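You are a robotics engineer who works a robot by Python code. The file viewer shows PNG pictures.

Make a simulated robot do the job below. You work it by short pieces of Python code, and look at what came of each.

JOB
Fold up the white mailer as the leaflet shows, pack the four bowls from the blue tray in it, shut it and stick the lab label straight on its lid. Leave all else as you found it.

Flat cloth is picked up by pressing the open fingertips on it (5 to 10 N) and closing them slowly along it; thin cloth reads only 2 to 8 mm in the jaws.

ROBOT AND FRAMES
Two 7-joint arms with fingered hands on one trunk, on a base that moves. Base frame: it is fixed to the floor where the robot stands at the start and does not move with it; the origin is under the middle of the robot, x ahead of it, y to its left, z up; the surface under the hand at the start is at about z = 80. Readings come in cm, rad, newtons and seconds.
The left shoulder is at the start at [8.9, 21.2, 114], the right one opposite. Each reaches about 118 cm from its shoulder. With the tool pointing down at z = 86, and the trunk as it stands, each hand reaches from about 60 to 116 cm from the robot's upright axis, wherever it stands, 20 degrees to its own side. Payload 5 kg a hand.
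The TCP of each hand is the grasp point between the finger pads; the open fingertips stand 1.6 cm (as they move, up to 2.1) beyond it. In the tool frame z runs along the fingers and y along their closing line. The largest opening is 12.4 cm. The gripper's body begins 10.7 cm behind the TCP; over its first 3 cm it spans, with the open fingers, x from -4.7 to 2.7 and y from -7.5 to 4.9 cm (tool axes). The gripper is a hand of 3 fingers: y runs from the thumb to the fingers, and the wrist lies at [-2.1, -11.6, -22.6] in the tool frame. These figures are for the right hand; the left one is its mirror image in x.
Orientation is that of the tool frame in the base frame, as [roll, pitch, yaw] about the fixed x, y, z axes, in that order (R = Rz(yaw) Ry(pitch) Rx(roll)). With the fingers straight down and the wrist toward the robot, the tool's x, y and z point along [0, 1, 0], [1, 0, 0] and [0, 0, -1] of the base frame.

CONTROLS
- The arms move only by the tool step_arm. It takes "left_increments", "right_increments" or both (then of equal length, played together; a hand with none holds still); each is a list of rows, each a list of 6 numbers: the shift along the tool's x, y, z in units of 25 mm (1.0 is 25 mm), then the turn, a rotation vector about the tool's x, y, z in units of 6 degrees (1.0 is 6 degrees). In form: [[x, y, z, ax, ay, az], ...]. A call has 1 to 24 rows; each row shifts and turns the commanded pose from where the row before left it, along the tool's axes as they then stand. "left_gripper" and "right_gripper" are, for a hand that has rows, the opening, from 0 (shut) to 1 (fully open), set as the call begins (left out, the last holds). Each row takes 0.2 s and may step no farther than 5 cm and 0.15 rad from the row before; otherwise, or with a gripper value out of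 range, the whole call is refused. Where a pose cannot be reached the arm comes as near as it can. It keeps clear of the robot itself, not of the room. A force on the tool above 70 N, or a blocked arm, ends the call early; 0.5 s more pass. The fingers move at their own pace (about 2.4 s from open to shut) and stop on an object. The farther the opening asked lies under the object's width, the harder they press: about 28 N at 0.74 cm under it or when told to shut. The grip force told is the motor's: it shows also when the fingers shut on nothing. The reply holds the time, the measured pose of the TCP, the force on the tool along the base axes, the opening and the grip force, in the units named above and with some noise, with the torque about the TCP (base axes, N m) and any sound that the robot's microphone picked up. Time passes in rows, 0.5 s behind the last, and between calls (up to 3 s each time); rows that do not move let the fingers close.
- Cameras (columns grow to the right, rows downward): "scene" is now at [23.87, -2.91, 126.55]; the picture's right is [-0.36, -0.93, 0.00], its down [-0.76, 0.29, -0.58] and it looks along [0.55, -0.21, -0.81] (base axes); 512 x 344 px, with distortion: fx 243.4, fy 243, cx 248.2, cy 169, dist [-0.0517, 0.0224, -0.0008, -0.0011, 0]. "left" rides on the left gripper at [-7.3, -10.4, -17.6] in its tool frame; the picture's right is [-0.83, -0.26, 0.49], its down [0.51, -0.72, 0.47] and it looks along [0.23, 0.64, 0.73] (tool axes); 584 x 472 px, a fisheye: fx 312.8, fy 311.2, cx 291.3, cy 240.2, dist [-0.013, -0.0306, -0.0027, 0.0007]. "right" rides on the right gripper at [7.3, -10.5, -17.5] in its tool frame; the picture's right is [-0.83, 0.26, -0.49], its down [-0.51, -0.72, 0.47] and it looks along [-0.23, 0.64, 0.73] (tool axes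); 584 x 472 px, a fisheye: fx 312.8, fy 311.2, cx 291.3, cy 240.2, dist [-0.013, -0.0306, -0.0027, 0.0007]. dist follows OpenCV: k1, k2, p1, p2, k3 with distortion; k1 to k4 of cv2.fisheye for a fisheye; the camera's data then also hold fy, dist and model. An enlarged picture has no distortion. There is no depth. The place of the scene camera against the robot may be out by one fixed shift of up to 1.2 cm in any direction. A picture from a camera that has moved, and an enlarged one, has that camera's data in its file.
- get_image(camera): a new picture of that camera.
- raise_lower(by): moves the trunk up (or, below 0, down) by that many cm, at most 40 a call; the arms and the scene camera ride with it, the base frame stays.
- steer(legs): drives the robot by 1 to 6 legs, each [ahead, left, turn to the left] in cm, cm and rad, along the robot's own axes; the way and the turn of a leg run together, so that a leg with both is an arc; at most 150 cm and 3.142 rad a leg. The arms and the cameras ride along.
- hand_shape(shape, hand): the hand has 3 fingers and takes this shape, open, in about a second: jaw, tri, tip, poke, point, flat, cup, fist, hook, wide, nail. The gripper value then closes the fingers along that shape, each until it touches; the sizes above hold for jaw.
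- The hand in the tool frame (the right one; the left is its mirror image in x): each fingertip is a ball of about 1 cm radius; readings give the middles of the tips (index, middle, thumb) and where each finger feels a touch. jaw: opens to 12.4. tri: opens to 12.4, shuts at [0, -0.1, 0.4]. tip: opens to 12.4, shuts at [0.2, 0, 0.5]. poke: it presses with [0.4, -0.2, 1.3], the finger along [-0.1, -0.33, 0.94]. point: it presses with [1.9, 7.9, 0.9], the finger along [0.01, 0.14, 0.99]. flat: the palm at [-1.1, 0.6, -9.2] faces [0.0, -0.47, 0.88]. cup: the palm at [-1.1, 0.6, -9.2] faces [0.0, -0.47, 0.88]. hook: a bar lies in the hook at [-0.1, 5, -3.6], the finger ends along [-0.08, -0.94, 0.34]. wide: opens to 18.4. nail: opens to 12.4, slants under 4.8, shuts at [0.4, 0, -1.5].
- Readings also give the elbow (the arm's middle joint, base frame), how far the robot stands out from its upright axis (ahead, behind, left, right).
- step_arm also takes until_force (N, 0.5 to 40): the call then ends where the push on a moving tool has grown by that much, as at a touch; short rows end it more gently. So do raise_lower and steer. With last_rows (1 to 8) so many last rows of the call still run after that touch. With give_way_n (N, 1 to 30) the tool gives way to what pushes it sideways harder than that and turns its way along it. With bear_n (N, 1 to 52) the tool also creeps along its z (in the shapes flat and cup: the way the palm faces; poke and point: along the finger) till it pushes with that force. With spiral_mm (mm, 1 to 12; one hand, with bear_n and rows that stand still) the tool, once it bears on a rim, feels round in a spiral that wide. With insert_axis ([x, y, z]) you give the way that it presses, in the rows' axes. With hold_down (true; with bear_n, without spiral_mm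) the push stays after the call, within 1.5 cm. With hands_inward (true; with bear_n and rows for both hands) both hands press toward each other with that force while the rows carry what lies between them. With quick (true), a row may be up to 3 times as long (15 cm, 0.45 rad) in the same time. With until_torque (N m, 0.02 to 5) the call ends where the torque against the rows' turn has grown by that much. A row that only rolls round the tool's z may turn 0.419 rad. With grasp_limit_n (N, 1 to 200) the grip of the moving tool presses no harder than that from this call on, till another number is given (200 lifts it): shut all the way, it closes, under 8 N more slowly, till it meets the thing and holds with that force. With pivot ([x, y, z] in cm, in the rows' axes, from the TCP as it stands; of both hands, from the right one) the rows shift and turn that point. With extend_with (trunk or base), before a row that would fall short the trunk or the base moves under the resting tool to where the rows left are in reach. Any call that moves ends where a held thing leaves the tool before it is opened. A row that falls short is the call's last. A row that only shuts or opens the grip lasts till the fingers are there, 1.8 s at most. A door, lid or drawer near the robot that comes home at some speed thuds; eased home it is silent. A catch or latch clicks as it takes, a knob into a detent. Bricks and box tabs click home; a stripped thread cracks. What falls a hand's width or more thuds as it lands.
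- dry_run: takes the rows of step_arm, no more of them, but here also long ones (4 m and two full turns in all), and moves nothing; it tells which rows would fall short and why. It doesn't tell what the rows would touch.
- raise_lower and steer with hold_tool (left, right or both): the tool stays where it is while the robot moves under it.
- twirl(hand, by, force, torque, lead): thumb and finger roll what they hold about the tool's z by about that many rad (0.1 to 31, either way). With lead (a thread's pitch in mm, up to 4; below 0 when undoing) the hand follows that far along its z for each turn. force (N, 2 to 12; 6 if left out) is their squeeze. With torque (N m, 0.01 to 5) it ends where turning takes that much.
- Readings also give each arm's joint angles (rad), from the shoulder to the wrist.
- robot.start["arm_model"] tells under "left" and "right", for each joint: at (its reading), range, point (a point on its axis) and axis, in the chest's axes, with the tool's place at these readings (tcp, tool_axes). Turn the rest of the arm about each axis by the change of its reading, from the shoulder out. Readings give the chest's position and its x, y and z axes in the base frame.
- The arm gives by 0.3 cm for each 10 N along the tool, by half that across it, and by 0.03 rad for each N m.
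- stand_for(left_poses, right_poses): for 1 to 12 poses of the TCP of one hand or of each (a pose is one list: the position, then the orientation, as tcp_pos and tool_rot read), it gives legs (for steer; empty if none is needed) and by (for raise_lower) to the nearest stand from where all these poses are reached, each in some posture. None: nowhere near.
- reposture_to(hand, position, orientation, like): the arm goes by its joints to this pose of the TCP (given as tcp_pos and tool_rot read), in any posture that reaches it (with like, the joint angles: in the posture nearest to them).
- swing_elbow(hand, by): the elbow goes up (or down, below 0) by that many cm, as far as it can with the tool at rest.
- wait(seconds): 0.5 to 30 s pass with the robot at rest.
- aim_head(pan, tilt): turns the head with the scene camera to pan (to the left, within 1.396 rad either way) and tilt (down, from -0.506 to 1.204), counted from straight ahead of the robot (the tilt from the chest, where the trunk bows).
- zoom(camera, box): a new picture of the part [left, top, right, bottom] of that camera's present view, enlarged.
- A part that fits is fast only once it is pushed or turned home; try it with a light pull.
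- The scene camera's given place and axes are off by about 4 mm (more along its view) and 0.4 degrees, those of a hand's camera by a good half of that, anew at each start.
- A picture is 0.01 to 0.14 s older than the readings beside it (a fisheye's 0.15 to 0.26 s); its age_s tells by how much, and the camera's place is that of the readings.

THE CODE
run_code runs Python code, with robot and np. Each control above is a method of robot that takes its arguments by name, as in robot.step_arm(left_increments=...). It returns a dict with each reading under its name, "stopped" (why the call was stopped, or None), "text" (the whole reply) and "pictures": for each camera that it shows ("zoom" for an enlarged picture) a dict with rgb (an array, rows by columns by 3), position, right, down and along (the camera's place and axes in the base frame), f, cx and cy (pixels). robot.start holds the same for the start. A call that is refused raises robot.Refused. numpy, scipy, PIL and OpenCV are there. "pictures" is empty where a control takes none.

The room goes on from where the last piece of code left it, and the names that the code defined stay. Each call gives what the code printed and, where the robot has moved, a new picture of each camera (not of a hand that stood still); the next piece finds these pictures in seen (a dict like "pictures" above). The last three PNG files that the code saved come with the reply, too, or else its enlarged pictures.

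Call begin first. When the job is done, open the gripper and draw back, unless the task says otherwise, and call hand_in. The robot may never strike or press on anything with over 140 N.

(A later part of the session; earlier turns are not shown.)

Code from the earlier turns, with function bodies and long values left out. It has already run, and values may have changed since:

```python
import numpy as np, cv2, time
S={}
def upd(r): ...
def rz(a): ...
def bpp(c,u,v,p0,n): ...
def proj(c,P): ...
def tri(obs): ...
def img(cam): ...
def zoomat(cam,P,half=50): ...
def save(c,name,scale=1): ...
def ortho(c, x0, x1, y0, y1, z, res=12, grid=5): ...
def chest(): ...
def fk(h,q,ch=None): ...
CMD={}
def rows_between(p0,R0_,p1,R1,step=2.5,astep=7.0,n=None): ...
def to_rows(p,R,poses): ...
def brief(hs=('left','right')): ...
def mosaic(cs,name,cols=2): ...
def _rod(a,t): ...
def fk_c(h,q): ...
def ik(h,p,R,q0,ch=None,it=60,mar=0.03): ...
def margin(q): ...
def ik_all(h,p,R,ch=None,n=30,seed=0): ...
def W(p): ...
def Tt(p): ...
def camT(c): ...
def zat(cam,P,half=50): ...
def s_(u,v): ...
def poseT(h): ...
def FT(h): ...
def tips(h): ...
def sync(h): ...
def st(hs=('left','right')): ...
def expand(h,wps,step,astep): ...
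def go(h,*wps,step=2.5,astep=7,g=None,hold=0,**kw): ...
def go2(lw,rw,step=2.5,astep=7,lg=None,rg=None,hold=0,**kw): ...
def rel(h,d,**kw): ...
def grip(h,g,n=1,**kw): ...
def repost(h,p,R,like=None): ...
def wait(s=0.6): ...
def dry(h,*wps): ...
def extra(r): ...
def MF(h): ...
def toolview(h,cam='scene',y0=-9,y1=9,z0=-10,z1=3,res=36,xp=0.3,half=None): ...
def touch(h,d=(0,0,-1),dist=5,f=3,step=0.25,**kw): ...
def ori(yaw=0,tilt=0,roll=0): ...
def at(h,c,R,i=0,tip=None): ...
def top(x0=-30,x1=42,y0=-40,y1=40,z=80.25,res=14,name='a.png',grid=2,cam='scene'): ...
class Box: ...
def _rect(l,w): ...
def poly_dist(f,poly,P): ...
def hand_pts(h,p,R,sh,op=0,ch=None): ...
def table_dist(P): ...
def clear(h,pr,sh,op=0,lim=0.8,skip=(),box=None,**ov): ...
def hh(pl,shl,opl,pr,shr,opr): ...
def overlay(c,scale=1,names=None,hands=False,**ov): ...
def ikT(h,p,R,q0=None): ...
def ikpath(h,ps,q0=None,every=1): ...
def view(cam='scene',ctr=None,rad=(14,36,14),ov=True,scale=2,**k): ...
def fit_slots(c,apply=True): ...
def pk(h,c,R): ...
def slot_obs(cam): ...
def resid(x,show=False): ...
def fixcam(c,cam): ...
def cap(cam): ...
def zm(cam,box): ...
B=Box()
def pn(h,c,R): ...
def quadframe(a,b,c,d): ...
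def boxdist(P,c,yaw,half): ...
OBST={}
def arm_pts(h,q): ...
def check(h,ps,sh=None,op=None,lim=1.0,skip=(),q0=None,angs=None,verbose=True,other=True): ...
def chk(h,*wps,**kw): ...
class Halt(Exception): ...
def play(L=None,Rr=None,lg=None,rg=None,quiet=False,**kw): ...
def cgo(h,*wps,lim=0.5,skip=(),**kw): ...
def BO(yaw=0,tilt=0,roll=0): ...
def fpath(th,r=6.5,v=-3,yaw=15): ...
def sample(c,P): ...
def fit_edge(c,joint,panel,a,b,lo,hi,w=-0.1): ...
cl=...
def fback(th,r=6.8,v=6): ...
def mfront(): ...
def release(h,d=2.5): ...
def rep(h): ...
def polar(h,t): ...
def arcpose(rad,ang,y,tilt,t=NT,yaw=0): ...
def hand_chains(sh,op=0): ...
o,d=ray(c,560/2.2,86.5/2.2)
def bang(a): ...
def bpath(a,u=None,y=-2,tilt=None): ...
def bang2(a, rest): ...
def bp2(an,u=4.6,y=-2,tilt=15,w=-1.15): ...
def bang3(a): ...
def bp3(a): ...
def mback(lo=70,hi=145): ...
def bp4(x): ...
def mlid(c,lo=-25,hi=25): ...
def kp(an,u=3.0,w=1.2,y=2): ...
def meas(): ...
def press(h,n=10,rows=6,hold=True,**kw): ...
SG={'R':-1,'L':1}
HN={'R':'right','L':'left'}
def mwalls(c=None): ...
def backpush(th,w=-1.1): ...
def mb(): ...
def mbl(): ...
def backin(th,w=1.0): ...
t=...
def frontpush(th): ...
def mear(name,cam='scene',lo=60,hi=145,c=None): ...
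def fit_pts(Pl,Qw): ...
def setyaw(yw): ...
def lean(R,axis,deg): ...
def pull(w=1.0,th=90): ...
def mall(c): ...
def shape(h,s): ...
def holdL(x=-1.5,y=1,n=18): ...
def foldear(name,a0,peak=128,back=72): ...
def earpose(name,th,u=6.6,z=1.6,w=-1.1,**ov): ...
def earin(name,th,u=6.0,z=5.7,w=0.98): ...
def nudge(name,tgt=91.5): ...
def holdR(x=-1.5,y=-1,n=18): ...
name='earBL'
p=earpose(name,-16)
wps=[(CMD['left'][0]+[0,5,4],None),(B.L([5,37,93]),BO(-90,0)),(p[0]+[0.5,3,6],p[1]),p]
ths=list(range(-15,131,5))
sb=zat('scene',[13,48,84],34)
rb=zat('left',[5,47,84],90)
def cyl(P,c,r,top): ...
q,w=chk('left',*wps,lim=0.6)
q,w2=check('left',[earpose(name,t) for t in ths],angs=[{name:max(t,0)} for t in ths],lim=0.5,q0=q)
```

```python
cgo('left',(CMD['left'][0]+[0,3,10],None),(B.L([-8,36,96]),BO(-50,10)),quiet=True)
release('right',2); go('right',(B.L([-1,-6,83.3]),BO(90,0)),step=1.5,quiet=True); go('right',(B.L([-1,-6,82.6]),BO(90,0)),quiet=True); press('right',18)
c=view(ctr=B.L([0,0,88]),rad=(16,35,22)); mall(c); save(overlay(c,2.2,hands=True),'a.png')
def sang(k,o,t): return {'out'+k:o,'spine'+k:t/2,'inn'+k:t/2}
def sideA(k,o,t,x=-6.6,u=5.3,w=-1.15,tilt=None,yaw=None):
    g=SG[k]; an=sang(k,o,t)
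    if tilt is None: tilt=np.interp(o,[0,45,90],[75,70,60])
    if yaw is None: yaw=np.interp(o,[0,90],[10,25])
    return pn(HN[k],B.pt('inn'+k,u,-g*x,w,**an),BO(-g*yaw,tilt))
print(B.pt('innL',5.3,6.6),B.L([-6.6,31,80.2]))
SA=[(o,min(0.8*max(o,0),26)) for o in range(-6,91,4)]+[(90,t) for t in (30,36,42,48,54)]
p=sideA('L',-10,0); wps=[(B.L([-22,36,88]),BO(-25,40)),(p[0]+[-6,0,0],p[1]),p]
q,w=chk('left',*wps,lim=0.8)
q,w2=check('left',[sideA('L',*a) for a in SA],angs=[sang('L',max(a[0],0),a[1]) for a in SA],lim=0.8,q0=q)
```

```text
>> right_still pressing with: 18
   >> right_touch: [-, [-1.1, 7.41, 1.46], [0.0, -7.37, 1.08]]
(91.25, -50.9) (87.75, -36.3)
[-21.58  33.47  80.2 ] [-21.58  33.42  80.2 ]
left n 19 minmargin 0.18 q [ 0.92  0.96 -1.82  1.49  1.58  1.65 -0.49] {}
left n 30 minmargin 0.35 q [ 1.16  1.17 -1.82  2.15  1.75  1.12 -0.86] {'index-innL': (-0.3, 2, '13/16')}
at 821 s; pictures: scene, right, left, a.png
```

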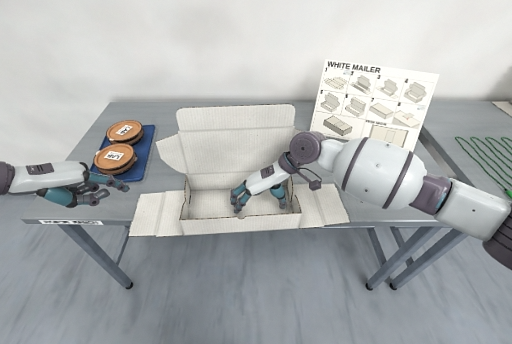

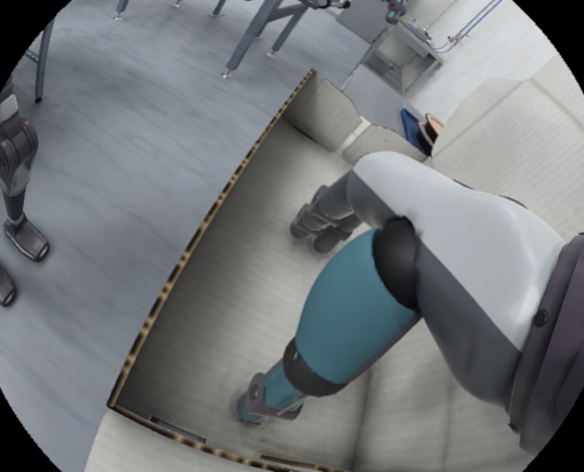

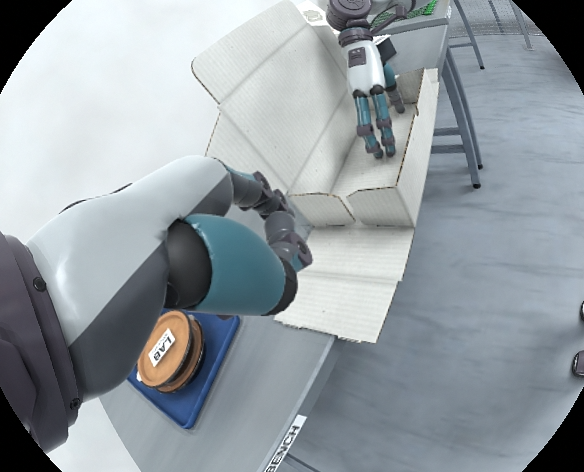

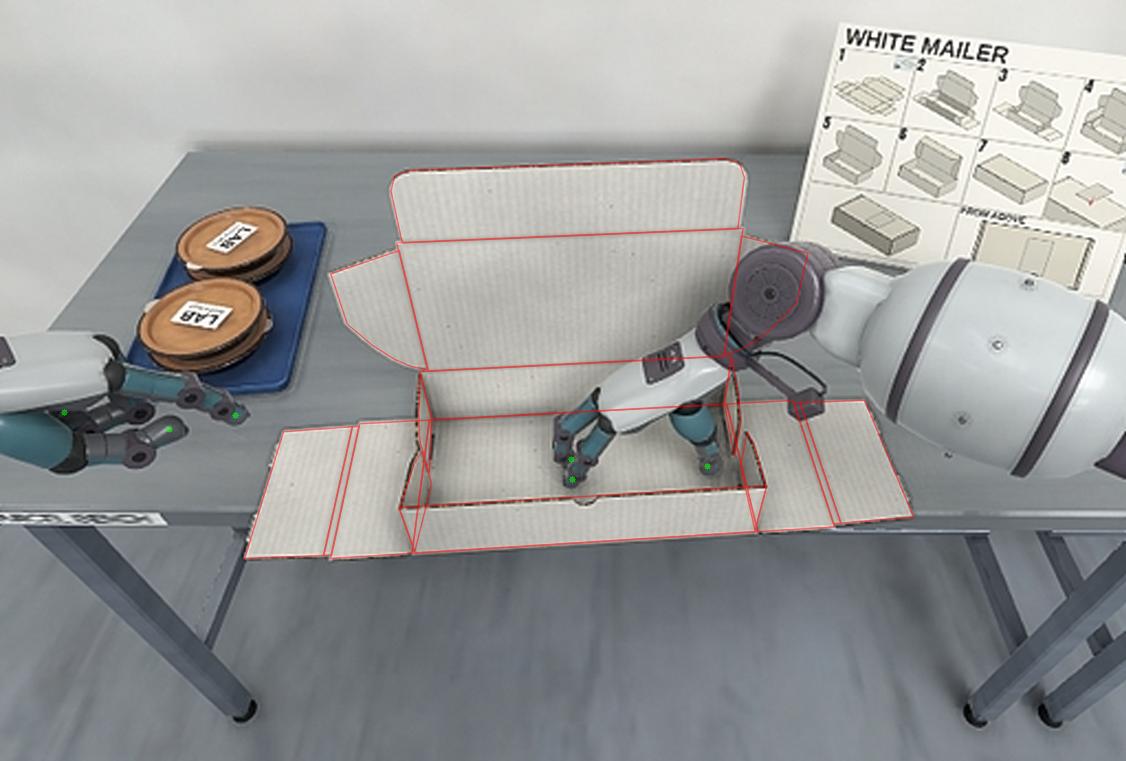

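```python
r=upd(robot.swing_elbow(hand='left',by=-14)); st('left')
X0=-5.8
p=sideA('L',-10,0,x=X0); wps=[(B.L([-22,36,88]),BO(-25,40)),(p[0]+[-6,0,0],p[1]),p]
q,w=chk('left',*wps,lim=0.8)
q,w2=check('left',[sideA('L',*a,x=X0) for a in SA],angs=[sang('L',max(a[0],0),a[1]) for a in SA],lim=0.8,q0=q)
if not w and 'IKFAIL' not in w2:
    go('left',*wps[:2],quiet=True); go('left',p,step=1,quiet=True); st('left')
    for seg in (SA[:13],SA[13:25]):
        r=go('left',*[sideA('L',*a,x=X0) for a in seg],step=0.8,until_force=5,quiet=True); grip('left',None,n=3,quiet=True); print(seg[-1],MF('left'),S.get('left_touch'))
        if r['stopped']: break
    B.a.update(sang('L',*seg[-1]))
    c=zat('scene',B.L([0,18,87]),45); save(overlay(c,2,hands=True),'a.png'); save(overlay(cap('right'),1.5),'b.png')
```

```text
L p [-22.98  38.36  96.7 ] F [ 1.87 -1.01  3.2 ] op 11.89 g 0.1 dcmd [-0.34 -0.04 -0.7 ] 0.4deg mar 0.39 el [-70.  70. 128.]
left n 19 minmargin 0.03 q [ 1.23  0.85 -2.31  1.49  1.82  1.87 -0.45] {}
left n 30 minmargin 0.14 q [ 1.64  1.03 -2.4   2.14  1.86  1.37 -0.8 ] {'index-innL': (-0.5, 2, '13/16')}
L p [-22.4   35.28  69.09] F [ 0.17 -0.47  0.1 ] op 11.89 g 0.1 dcmd [-0.09 -0.06 -0.09] 0.3deg mar 0.33 el [-56.  58. 103.]
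(42, 26) [ 0.05  0.57 -0.54] [[-2.51, 8.47, 0.72], None, None]
(90, 26) [ 0.1   1.32 -0.05] [[-2.62, 7.66, 0.57], None, None]
at 850 s; pictures: scene, left, a.png, b.png
```

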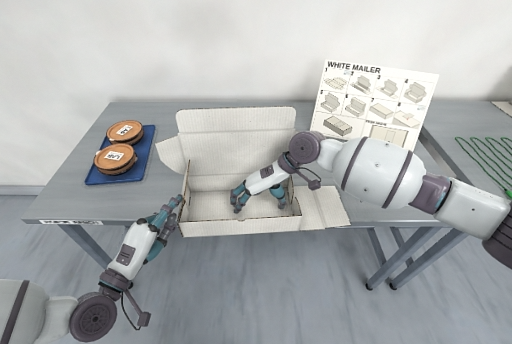

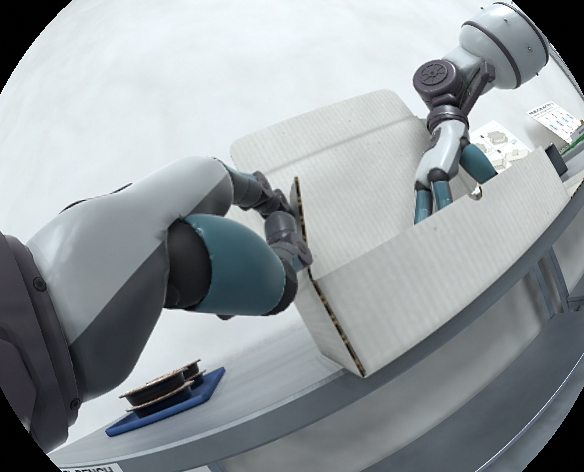

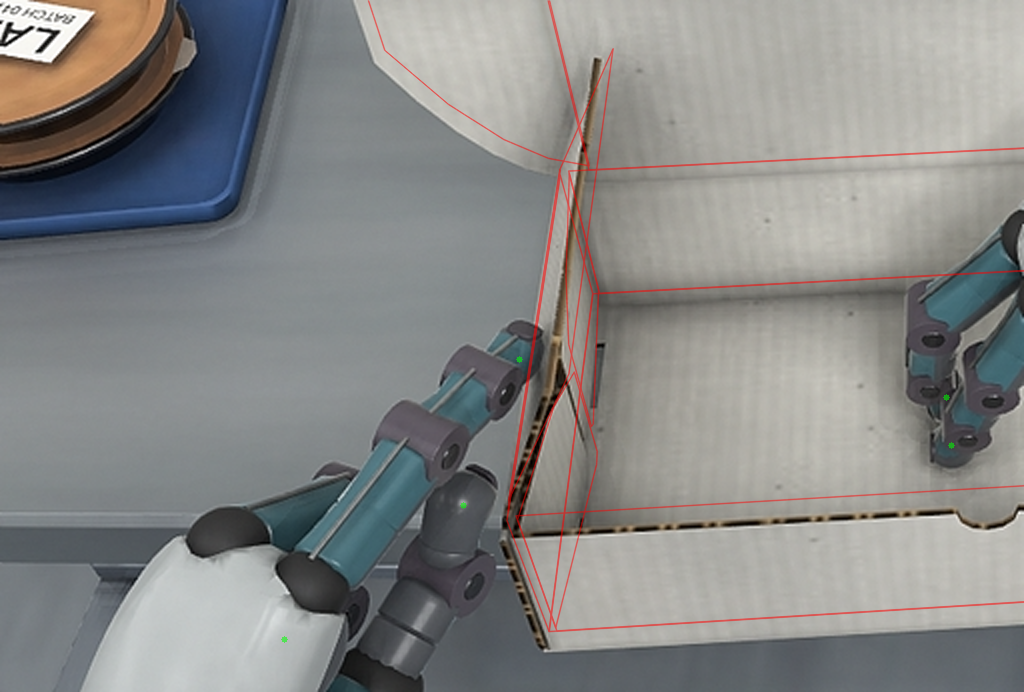

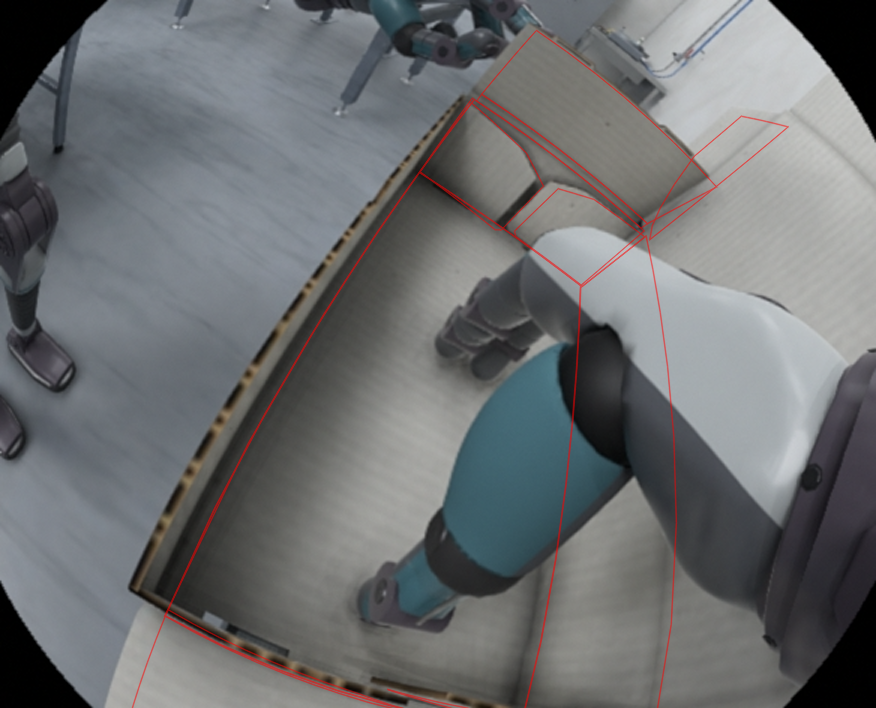

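```python
c=view(ctr=B.L([0,0,88]),rad=(16,35,22))
def refit(c,edges,rng=(1.2,0.8,2.0)):
    from scipy.ndimage import gaussian_filter as gf
    from scipy.optimize import minimize
    g=np.asarray(c['rgb']).astype(np.float32)[...,2]; g=gf(g,0.8)-gf(g,5)
    o0=B.o.copy(); y0=B.yaw
    Pl=np.vstack([np.linspace(B.loc(B.pt(n,*a,-0.1)),B.loc(B.pt(n,*b,-0.1)),m) for n,a,b,m in edges])
    def cost(x):
        P=Pl@rz(y0+x[2]).T+[o0[0]+x[0],o0[1]+x[1],0]; uv=proj(c,P).astype(np.float32)
        return float(cv2.remap(g,uv[:,0:1],uv[:,1:2],cv2.INTER_LINEAR).mean())
    best=min(((cost((a,b,d)),a,b,d) for a in np.arange(-rng[0],rng[0]+.01,0.1) for b in np.arange(-rng[1],rng[1]+.01,0.1) for d in np.arange(-rng[2],rng[2]+.01,0.25)))
    B.o[0]+=best[1];B.o[1]+=best[2];B.yaw+=best[3]; print('refit',np.round(best,2),B.o,'%.2f'%B.yaw)
ED=[('front',(7.85,-16),(7.85,-2),40),('front',(7.85,2),(7.85,16),40),('earFR',(0.5,-7.55),(5.4,-7.1),20),('outL',(0.5,8.42),(7.5,8.42),20)]
refit(c,ED)
save(overlay(c,2.2,hands=True),'a.png')
SB=[(90,t) for t in range(30,96,5)]
def sA2(k,o,t): return sideA(k,o,t,x=-5.3,u=5.6,tilt=np.interp(t,[26,90],[60,42]),yaw=25)
q,w2=check('left',[sA2('L',*a) for a in SB],angs=[sang('L',*a) for a in SB],lim=0.8)
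```

```text
refit [-35.82  -0.7    0.2   -0.25] [-13.59   3.14  80.2 ] 3.65
left n 14 minmargin 0.24 q [ 1.36  1.18 -1.95  2.27  2.17  0.97 -1.11] {'index-innL': (0.1, 13, '16/16'), 'middle-spineL': (-0.2, 13, '9/18'), 'middle-innL': (-0.3, 13, '9/18'), 'middle-front': (-0.3, 13, '9/18'), 'middle-outL': (-0.1, 13, '9/18'), 'middle-earFL': (-0.0, 13, '9/18')}
at 852 s; pictures: a.png
```

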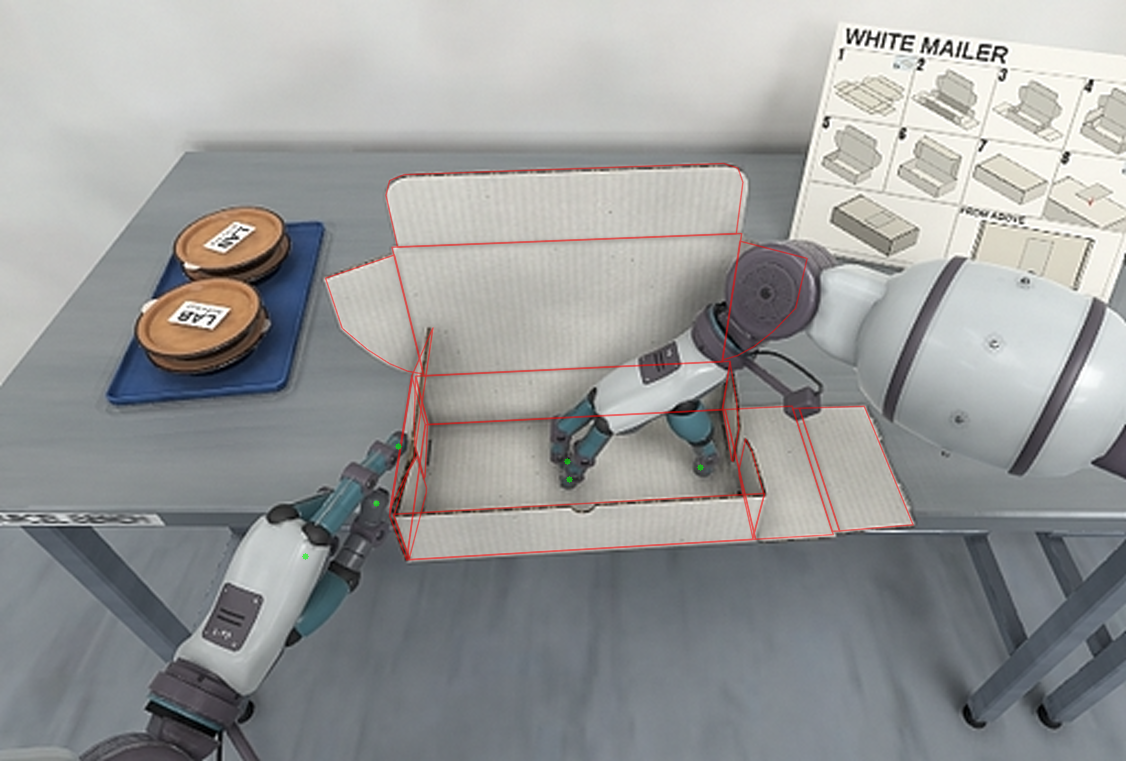

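```python
def sA2(k,o,t): return sideA(k,o,t,x=np.interp(t,[26,90],[-5.2,-3.5]),u=5.6,tilt=np.interp(t,[26,90],[58,22]),yaw=np.interp(t,[26,90],[25,35]))
SB=[(90,t) for t in range(30,101,5)]
q,w2=check('left',[sA2('L',*a) for a in SB],angs=[sang('L',*a) for a in SB],lim=0.8)
if 'IKFAIL' not in w2 and all(v[0]>-0.05 for v in w2.values()):
    r=go('left',*[sA2('L',*a) for a in SB],step=0.7,astep=4,until_force=6,quiet=True); grip('left',None,n=3,quiet=True); print(MF('left'),S.get('left_touch'))
    B.a.update(sang('L',*SB[-1]))
    c=zat('scene',B.L([0,15,87]),40); save(overlay(c,2,hands=True),'a.png'); save(overlay(zat('right',B.L([0,14,86]),110),1.5),'b.png')
```

```text
left n 15 minmargin 0.03 q [ 1.89  1.22 -2.25  2.29  2.8   0.6  -1.43] {'index-innL': (0.1, 14, '16/16'), 'middle-spineL': (0.3, 14, '10/18'), 'middle-innL': (0.3, 14, '10/18'), 'middle-outL': (0.6, 14, '11/18')}
[-0.99 -0.32  1.87] [[-1.81, 7.41, 0.82], None, None]
at 860 s; pictures: scene, left, a.png, b.png
```

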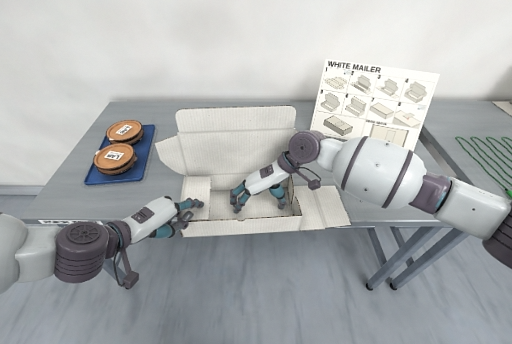

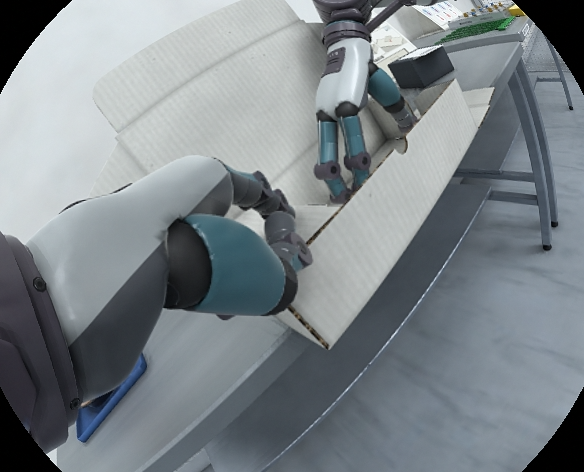

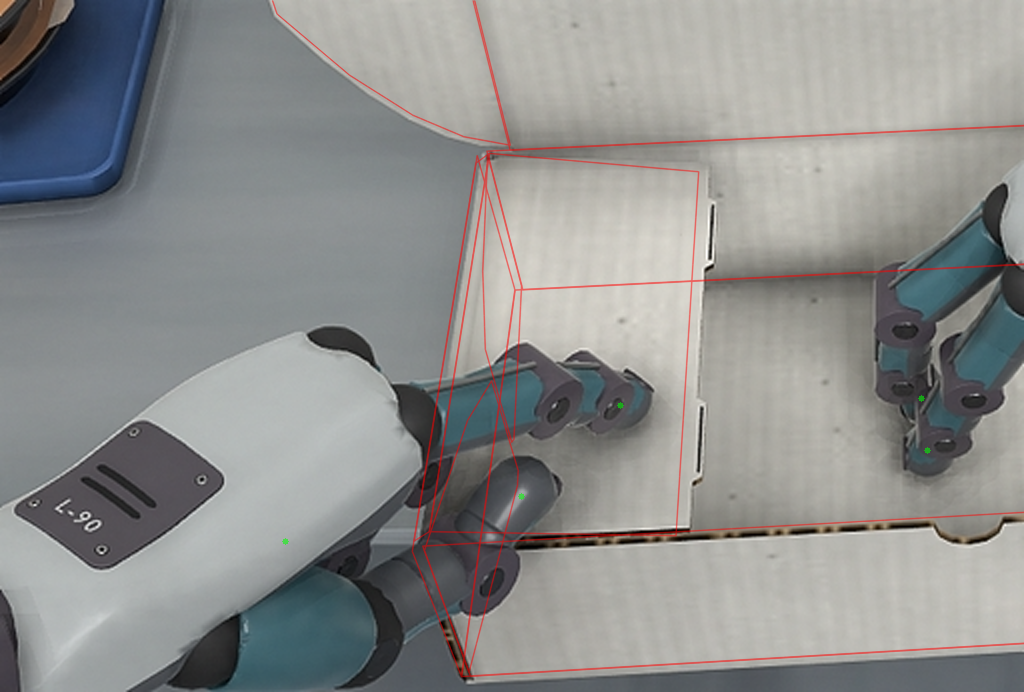

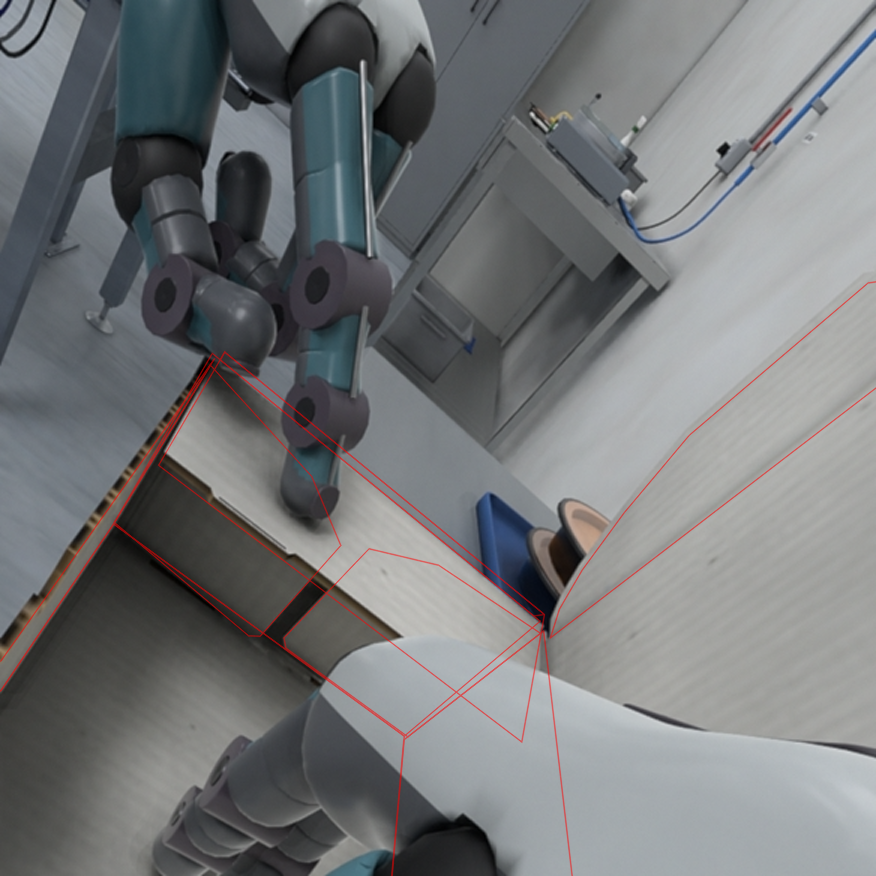

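```python
Rk=CMD['left'][1]
def relp(o,t): return pn('left',B.pt('innL',5.6,3.5,-1.15,**sang('L',o,t)),Rk)
go('left',*[relp(o,t) for o,t in ((88,90),(84,80),(78,70),(72,60),(66,50),(60,40),(54,30),(50,22))],step=0.9,hold=2,quiet=True); print(S.get('left_touch'))
cgo('left',(CMD['left'][0]+[0,5,3],None),(B.L([-6,32,99]),BO(-60,10)),lim=-5,quiet=True)
shape('left','flat'); shape('left','jaw')
c=zat('scene',B.L([0,18,87]),40); cl=zat('left',B.L([0,19,87]),90)
def fit_side(c,k,orng=(40,92),trng=(0,185)):
    from scipy.ndimage import gaussian_filter as gf
    g_=SG[k]; g=np.asarray(c['rgb']).astype(np.float32)[...,2]; g=gf(g,0.8)-gf(g,6)
    def sc(P):
        uv=proj(c,P).astype(np.float32); return float(cv2.remap(g,uv[:,0:1],uv[:,1:2],cv2.INTER_LINEAR).mean())
    o=min((sc(np.linspace(B.pt('out'+k,2,g_*8.42,-0.1,**{'out'+k:a}),B.pt('out'+k,7.7,g_*8.42,-0.1,**{'out'+k:a}),40)),a) for a in np.arange(*orng,0.5))
    t=min((sc(np.linspace(B.pt('inn'+k,1,g_*8.03,-0.1,**sang(k,o[1],a)),B.pt('inn'+k,7.4,g_*7.87,-0.1,**sang(k,o[1],a)),40)),a) for a in np.arange(*trng,1.0))
    return o,t
o,t=fit_side(c,'L',trng=(0,110)); print(o,t,fit_side(cl,'L',trng=(0,110))); B.a.update(sang('L',o[1],t[1]))
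save(overlay(c,2,hands=True),'a.png'); save(overlay(cl,1.5),'b.png')
```

```text
>> left hand out of reach, approached as far as the arm can: row 12 (row 12: joint 3, 5 at its end (1 is at the shoulder); short by 0.9 cm and 0.0 rad)
   >> right_still pressing with: 18
   >> right_touch: [-, [-1.1, 7.56, 1.56], [0.5, -7.81, 1.18]]
Traceback (most recent call last):
  File "code86", line 3, in <module>
    go('left',*[relp(o,t) for o,t in ((88,90),(84,80),(78,70),(72,60),(66,50),(60,40),(54,30),(50,22))],step=0.9,hold=2,quiet=True); print(S.get('left_touch'))
    ~~^^^^^^^^^^^^^^^^^^^^^^^^^^^^^^^^^^^^^^^^^^^^^^^^^^^^^^^^^^^^^^^^^^^^^^^^^^^^^^^^^^^^^^^^^^^^^^^^^^^^^^^^^^^^^^^^^^^^^^^^^^^^^
Halt: short
at 865 s; pictures: scene, left
```

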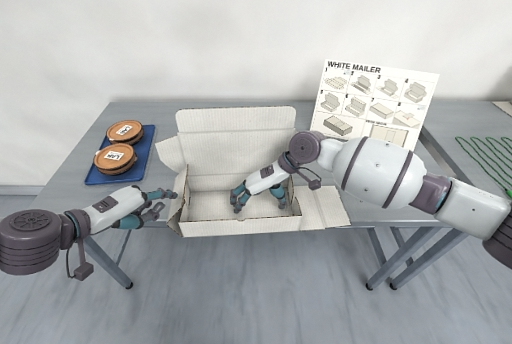

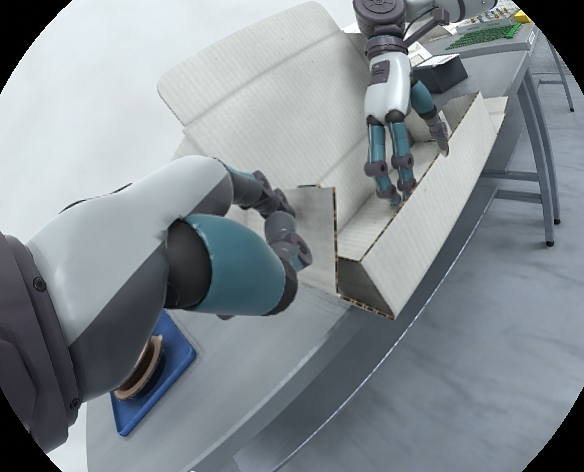

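```python
print(S['left_joint angles'],S.get('left_touch')); st('left')
p,R=CMD['left']
w1=(p+[-3,6,0],BO(-30,40)); w2=(p+[-3,14,6],BO(-30,45))
dry('left',w1,w2); B.a.update(sang('L',55,40)); chk('left',w1,w2)
```

```text
[2.293, 1.377, -2.564, 2.318, 2.871, 0.415, -1.496] None
L p [-23.37  25.63  90.27] F [-0.03  0.09 -0.5 ] op 11.88 g 0.1 dcmd [0. 0. 0.] 0.0deg mar -0.01 el [-61.  68. 130.]
every row is in reach
left fingertips at the last pose, as now bent (base frame): [[51.0, 42.5, 101.8], [45.8, 52.8, 100.7], [47.2, 46.0, 101.2]]
left n 7 minmargin 0.11 q [ 2.02  1.83 -2.28  2.23  1.29  0.35 -0.15] {'index-innL': (-0.1, 1, '16/16'), 'thumb-innL': (0.0, 0, '17/17')}
at 867 s; pictures: scene
```

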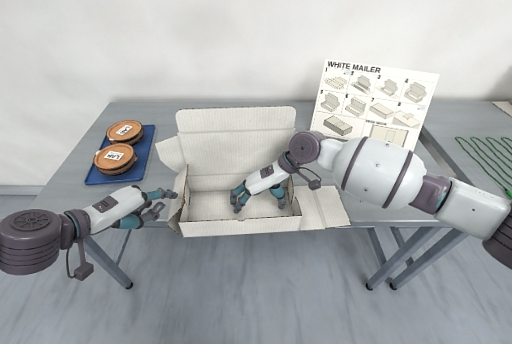

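```python
go('left',w1,w2,quiet=True); go('left',(w2[0]+[2,4,8],BO(-35,45)),quiet=True); st('left')
QN=[1.3,1.05,-0.9,1.95,1.6,-1.05,-0.5]
repost('left',B.L([-8,38,102]),BO(-65,10),like=QN); print(S['left_joint angles']); st('left')
shape('left','flat'); shape('left','jaw')
c=zat('scene',B.L([0,18,87]),40); cl=zat('left',B.L([0,19,87]),90)
def fit_side(c,k,orng=(40,92),trng=(0,185)):
    from scipy.ndimage import gaussian_filter as gf
    g_=SG[k]; g=np.asarray(c['rgb']).astype(np.float32)[...,2]; g=gf(g,0.8)-gf(g,6)
    def sc(P):
        uv=proj(c,P).astype(np.float32); return float(cv2.remap(g,uv[:,0:1],uv[:,1:2],cv2.INTER_LINEAR).mean())
    o=min((sc(np.linspace(B.pt('out'+k,2,g_*8.42,-0.1,**{'out'+k:a}),B.pt('out'+k,7.7,g_*8.42,-0.1,**{'out'+k:a}),40)),a) for a in np.arange(*orng,0.5))
    t=min((sc(np.linspace(B.pt('inn'+k,1,g_*8.03,-0.1,**sang(k,o[1],a)),B.pt('inn'+k,7.4,g_*7.87,-0.1,**sang(k,o[1],a)),40)),a) for a in np.arange(*trng,1.0))
    return o,t
o,t=fit_side(c,'L',trng=(0,110)); print(o,t,fit_side(cl,'L',trng=(0,110))); B.a.update(sang('L',o[1],t[1]))
save(overlay(c,2,hands=True),'a.png'); save(overlay(cl,1.5),'b.png')
```

```text
L p [-24.26  43.77 104.07] F [ 0.12  1.11 -0.4 ] op 11.88 g 0.1 dcmd [-0.11 -0.14  0.2 ] 0.2deg mar 0.35 el [-81.  68. 132.]
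   >> right_still pressing with: 18
   >> right_touch: [-, [-1.14, 7.52, 1.48], [-0.04, -7.31, 1.14]]
[1.459, 1.613, -1.248, 2.018, 2.175, -0.815, -0.97]
L p [-23.83  40.54 102.51] F [0.27 1.27 4.  ] op 11.88 g 0.0 dcmd [0. 0. 0.] 0.0deg mar 0.50 el [-71.  69. 130.]
   >> right_still pressing with: 18
   >> right_touch: [-, [-1.06, 7.56, 1.54], [0.01, -7.28, 1.13]]
   >> right_still pressing with: 18
   >> right_touch: [-, [-1.17, 7.58, 1.63], [0.54, -7.77, 1.07]]
(-27.944324493408203, np.float64(66.0)) (-7.292466640472412, np.float64(48.0)) ((-28.128189086914062, np.float64(89.5)), (-23.250892639160156, np.float64(107.0)))
at 878 s; pictures: scene, left, a.png, b.png
```

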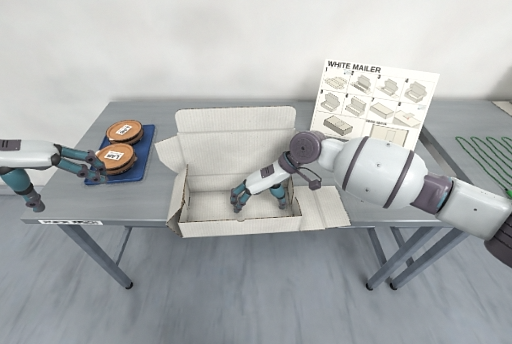

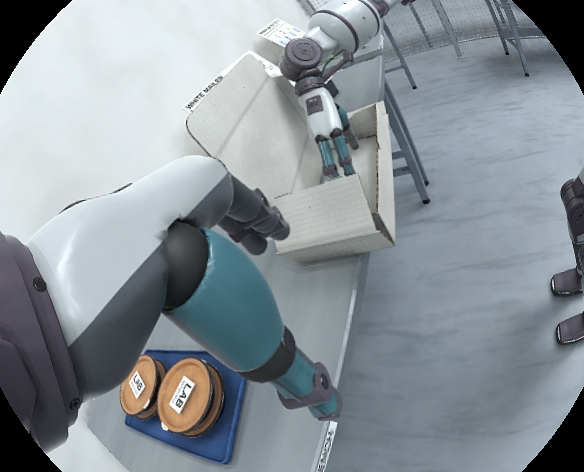

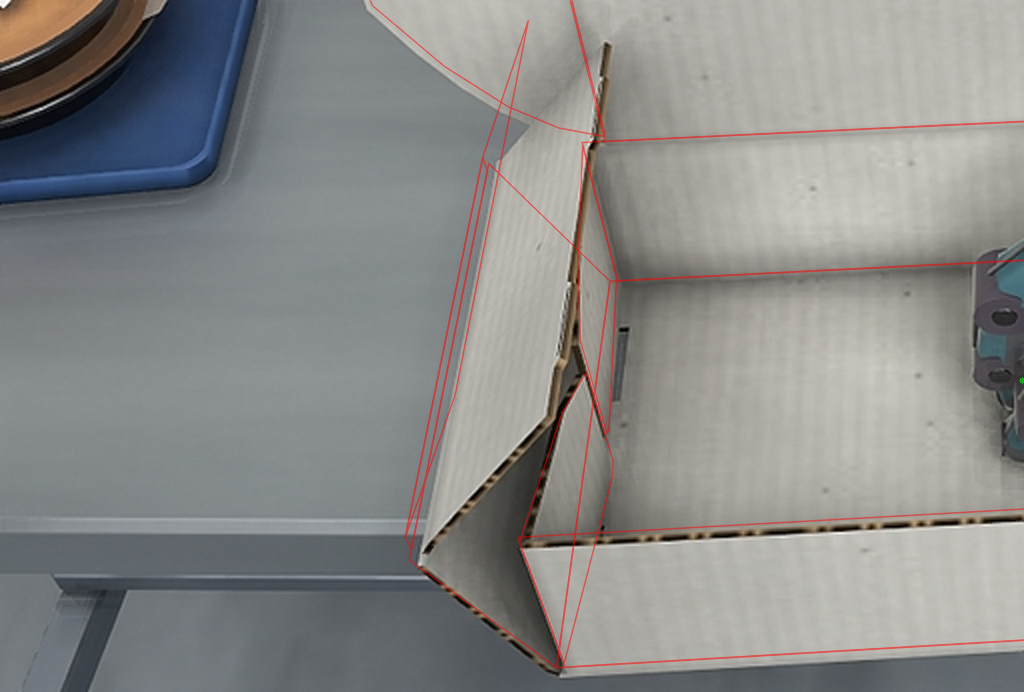

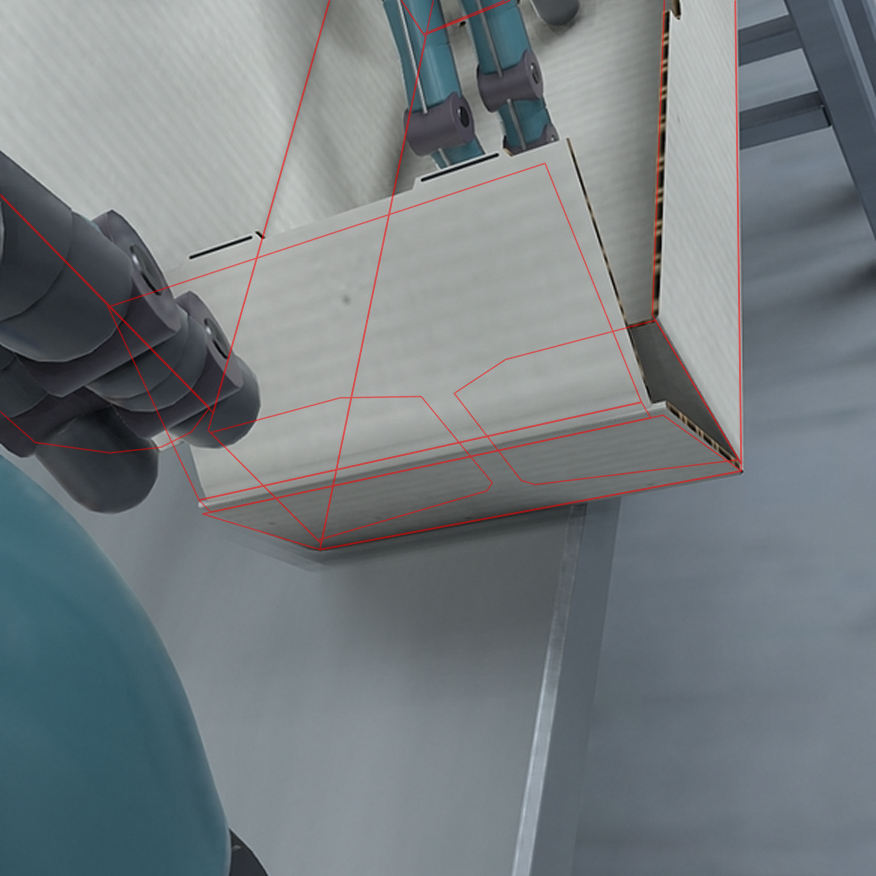

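```python
n=rz(B.yaw)@[1,0,0]
for nm,(u,v),x in (('inner end',(553,417),-7.85),('spine',(428,551),-8.05),('outer top',(421,566),-8.42),('foot',(560,672),-8.42)):
    print(nm,B.loc(bpp(c,u/2,v/2,B.L([x,0,80]),n)))
print(B.loc(tri([(c,553/2,417/2),(cl,569/1.5,140/1.5)])[0]))
z=zat('scene',B.L([-8,20,87]),12); save(z,'a.png',2)
z2=zat('left',B.L([-8,20,87]),30); save(z2,'b.png',1.5)
```

```text
inner end [-7.85 14.68 93.68]
spine [-8.05 19.83 87.19]
outer top [-8.42 20.05 86.93]
foot [-8.42 17.07 79.83]
[-7.81 14.69 93.64]
at 881 s; pictures: a.png, b.png
```

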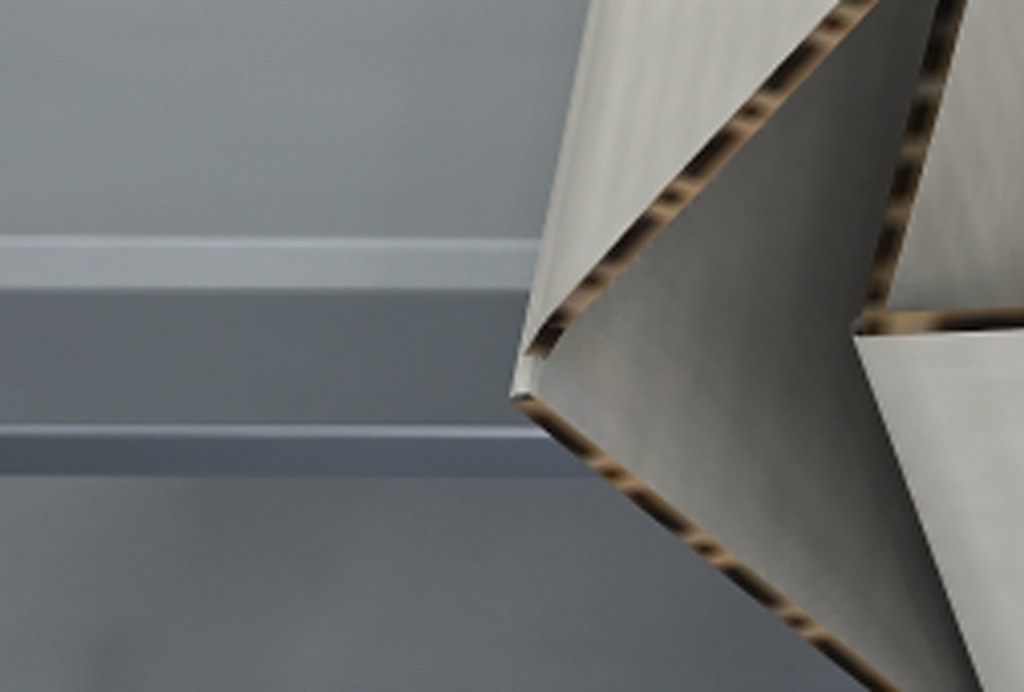

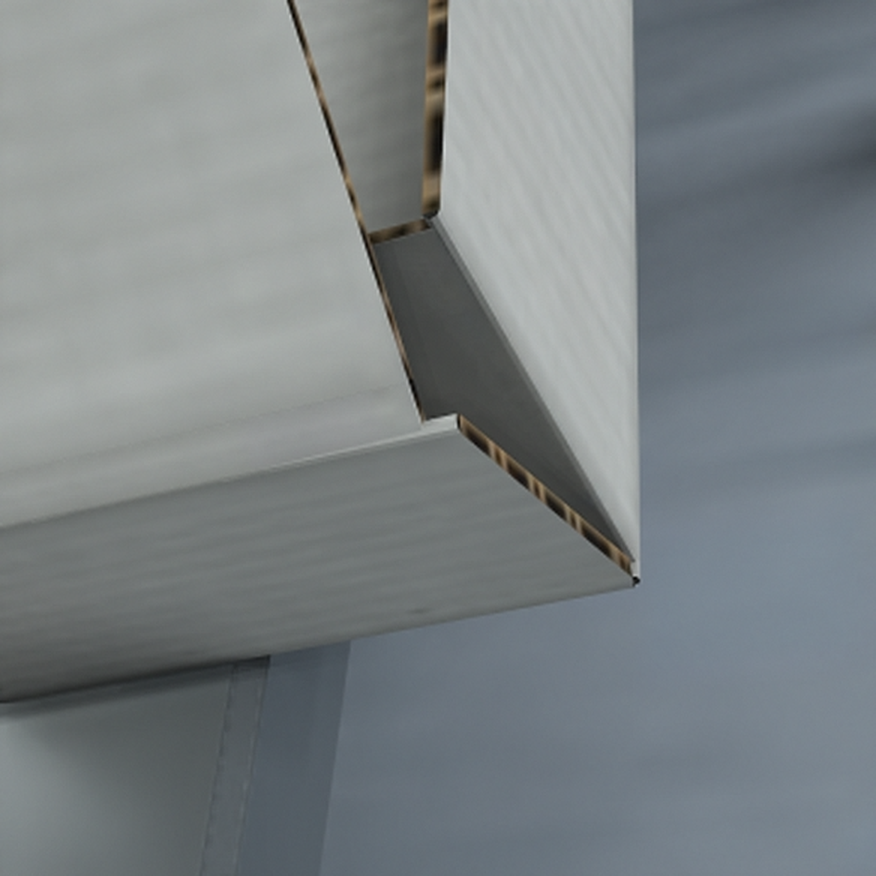

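```python
def sang(k,o,t): return {'out'+k:o,'spine'+k:min(t,90),'inn'+k:max(t-90,0)}
B.a.update(sang('L',67,61))
c=view(ctr=B.L([0,0,88]),rad=(16,35,22)); refit(c,ED[:3]+[('outL',(1.5,8.42),(7.5,8.42),20)])
def jawpose(k,F,tilt,op,x=-0.8):
    # F: (y,z) of the finger balls in box frame for the left side; mirrored for the right
    g=SG[k]; R=BO(-g*90,tilt); c=B.L([x,g*F[0],F[1]])
    return (c-R@np.array([0,op/2+0.9,0.5]),R)
def Fof(k,o,t,u,w=-1.15):
    p=B.loc(B.pt('inn'+k,u,0,w,**sang(k,o,t))); return np.array([abs(p[1]),p[2]])
def rollplan(k,o0,t0):
    pl=[]
    for o,t,u,tilt,w in [(o0,t0,5.0,32,-3.2),(o0,t0,5.0,32,-1.5),((o0+90)/2,t0+8,5.2,29,-1.2),(90,t0+18,5.4,24,-1.2),(90,90,5.5,21,-1.2)]:
        pl.append((sang(k,o,t),jawpose(k,Fof(k,o,t,u,w),tilt,6.3),6.3))
    for t in (100,110,120,130,138,146,153,160,166,171,176,180):
        u=np.interp(t,[100,180],[5.5,4.1]); F=Fof(k,90,t,u); T=np.array([18.5,np.interp(t,[100,180],[85.4,84.0])])
        d=T-F; op=np.linalg.norm(d)-1.95; tilt=np.degrees(np.arctan2(-d[1],d[0]))
        pl.append((sang(k,90,t),jawpose(k,F,tilt,op),op))
    return pl
PL=rollplan('L',67,61); q=None
for an,pr,op in PL:
    q,w=check('left',[pr],sh='jaw',op=op,angs=[an],lim=0.5,q0=q,verbose=False)
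    print(an['outL'],an['spineL']+an['innL'],'op %.2f'%op,B.loc(pr[0]),'m%.2f'%margin(q),w)
```

```text
refit [-33.86  -0.2    0.1    0.  ] [-13.79   3.24  80.2 ] 3.65
67 61 op 6.30 [-0.8 22.9 92.2] m0.22 {}
67 61 op 6.30 [-0.8  21.56 91.16] m0.23 {'index-innL': (0.4, 0, '16/16'), 'middle-innL': (0.4, 0, '16/16')}
78.5 69 op 6.30 [-0.8  18.13 90.58] m0.32 {'index-innL': (0.1, 0, '16/16'), 'middle-innL': (0.1, 0, '16/16')}
90 79 op 6.30 [-0.8  15.25 89.21] m0.46 {'index-innL': (0.1, 0, '16/16'), 'middle-innL': (0.1, 0, '16/16')}
90 90 op 6.30 [-0.8  14.86 88.27] m0.53 {'index-innL': (0.1, 0, '16/16'), 'middle-innL': (0.1, 0, '16/16'), 'thumb-outL': (0.3, 0, '19/19')}
90 100 op 6.27 [-0.8  14.74 87.31] m0.55 {'index-innL': (0.1, 0, '16/16'), 'middle-innL': (0.1, 0, '16/16'), 'thumb-outL': (0.2, 0, '19/19')}
90 110 op 5.83 [-0.8  14.81 86.77] m0.65 {'index-innL': (0.1, 0, '16/16'), 'middle-innL': (0.1, 0, '16/16'), 'thumb-outL': (0.2, 0, '19/19')}
90 120 op 5.33 [-0.8  14.96 86.27] m0.73 {'index-innL': (0.1, 0, '16/16'), 'middle-innL': (0.1, 0, '16/16'), 'thumb-outL': (0.2, 0, '19/19')}
90 130 op 4.76 [-0.8  15.16 85.81] m0.72 {'index-innL': (0.1, 0, '16/16'), 'middle-innL': (0.1, 0, '16/16'), 'thumb-outL': (0.2, 0, '19/19')}
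90 138 op 4.26 [-0.8  15.37 85.49] m0.71 {'index-innL': (0.1, 0, '16/16'), 'middle-innL': (0.1, 0, '16/16'), 'thumb-outL': (0.2, 0, '18/18')}
90 146 op 3.73 [-0.8 15.6 85.2] m0.71 {'index-innL': (0.1, 0, '16/16'), 'middle-innL': (0.1, 0, '16/16'), 'thumb-outL': (0.2, 0, '18/18')}
90 153 op 3.25 [-0.8  15.83 84.99] m0.71 {'index-innL': (0.1, 0, '16/16'), 'middle-innL': (0.1, 0, '16/16'), 'thumb-outL': (0.2, 0, '18/18')}
90 160 op 2.75 [-0.8  16.06 84.8 ] m0.71 {'index-innL': (0.1, 0, '16/16'), 'middle-innL': (0.1, 0, '16/16'), 'thumb-outL': (0.2, 0, '18/18')}
90 166 op 2.32 [-0.8  16.28 84.68] m0.71 {'index-innL': (0.1, 0, '16/16'), 'middle-innL': (0.1, 0, '16/16'), 'thumb-outL': (0.2, 0, '18/18')}
90 171 op 1.95 [-0.8  16.46 84.59] m0.71 {'index-earFL': (0.5, 0, '16/16'), 'index-innL': (0.1, 0, '16/16'), 'middle-innL': (0.1, 0, '16/16'), 'thumb-outL': (0.2, 0, '18/18')}
90 176 op 1.59 [-0.8  16.64 84.52] m0.71 {'index-earFL': (0.1, 0, '16/16'), 'index-innL': (0.1, 0, '16/16'), 'middle-earBL': (0.2, 0, '16/16'), 'middle-innL': (0.1, 0, '16/16'), 'thumb-outL': (0.2, 0, '18/18')}
90 180 op 1.30 [-0.8  16.79 84.47] m0.71 {'index-earFL': (-0.2, 0, '16/16'), 'index-innL': (0.1, 0, '16/16'), 'middle-earFL': (0.3, 0, '16/16'), 'middle-earBL': (-0.0, 0, '16/16'), 'middle-innL': (0.1, 0, '16/16'), 'thumb-outL': (0.2, 0, '18/18')}
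at 883 s; pictures: 813_zoom.png
```

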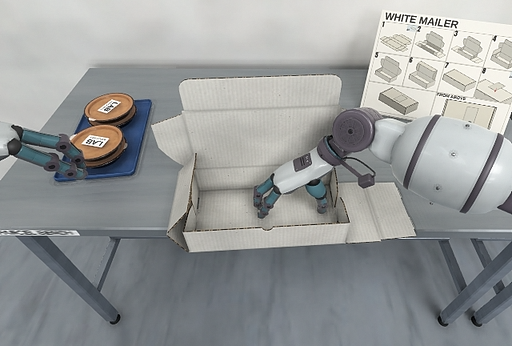

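```python
def doroll(k,steps,f=9):
    h=HN[k]
    for an,pr,op in steps:
        r=go(h,pr,step=0.4,astep=3,until_force=f,quiet=True)
        if r['stopped']: print('STOP',an); return False
        cur=S.get('_g'+h,99)
        if abs(op-cur)>=0.33: grip(h,op/12.4,n=3,quiet=True); S['_g'+h]=op
        else: grip(h,None,n=3,quiet=True)
        B.a.update(an); tp=np.array([B.loc(t) for t in tips(h)])
        print(an['out'+k],an['spine'+k]+an['inn'+k],'op %.2f/%.2f g %.1f'%(op,S[h+'_opening'],S[h+'_grasp_force']),'F',rz(-B.yaw)@MF(h),'tips',tp[:,1:].round(2).tolist(),[t is not None for t in S.get(h+'_touch') or []])
    return True
an,pr,op=PL[0]
grip('left',op/12.4,quiet=True); S['_gleft']=op; wait(0.6)
cgo('left',(pr[0]+[-1,6,5],pr[1]),pr,quiet=True); st()
doroll('L',PL[1:9])
c=zat('scene',B.L([0,15,87]),40); save(overlay(c,2,hands=True),'a.png'); save(overlay(zat('right',B.L([0,14,86]),110),1.5),'b.png')
```

```text
>> right_still pressing with: 18
   >> right_touch: [-, [-1.11, 7.52, 1.59], [0.49, -7.73, 1.19]]
L p [-16.29  26.08  91.55] F [ 0.51 -0.24 -0.6 ] op 6.26 g 0.1 dcmd [ 0.25 -0.03  0.65] 0.4deg mar 0.25 el [-54.  65. 117.]
R p [-13.21  -3.09  81.64] F [ 3.92 -1.64 17.9 ] op 10.99 g 0.1 dcmd [-0.18  0.04 -0.01] 0.5deg mar 0.84 el [-39. -49. 108.]
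67 61 op 6.30/6.26 g 0.1 F [-0.25 -0.07 -0.1 ] tips [[17.86, 92.28], [17.93, 92.24], [24.99, 87.99]] []
78.5 69 op 6.30/6.24 g 0.1 F [-0.33  0.32  0.14] tips [[14.33, 91.54], [14.39, 91.51], [21.64, 87.57]] [True, False, False]
90 79 op 6.30/6.35 g 0.1 F [0.25 0.35 1.06] tips [[11.34, 89.73], [11.34, 89.87], [18.99, 86.44]] [False, True, False]
90 90 op 6.30/6.29 g 0.0 F [-0.12  0.28  1.4 ] tips [[10.97, 88.63], [11.05, 88.67], [18.77, 85.73]] [False, True, False]
90 100 op 6.27/6.34 g 0.0 F [ 0.22 -0.18  1.22] tips [[10.66, 87.82], [10.7, 88.0], [18.52, 85.08]] [False, True, False]
90 110 op 5.83/5.78 g 0.0 F [ 0.11 -0.61  1.36] tips [[10.91, 86.8], [10.97, 86.76], [18.55, 84.71]] [False, True, False]
90 120 op 5.33/5.35 g 0.0 F [-0.05 -1.49  1.56] tips [[11.12, 85.95], [11.11, 85.95], [18.27, 84.64]] [False, True, False]
90 130 op 4.76/4.82 g 0.0 F [ 0.24 -1.79  1.31] tips [[11.75, 85.28], [11.7, 85.19], [18.48, 84.53]] [True, True, False]
at 909 s; pictures: scene, left, a.png, b.png
```

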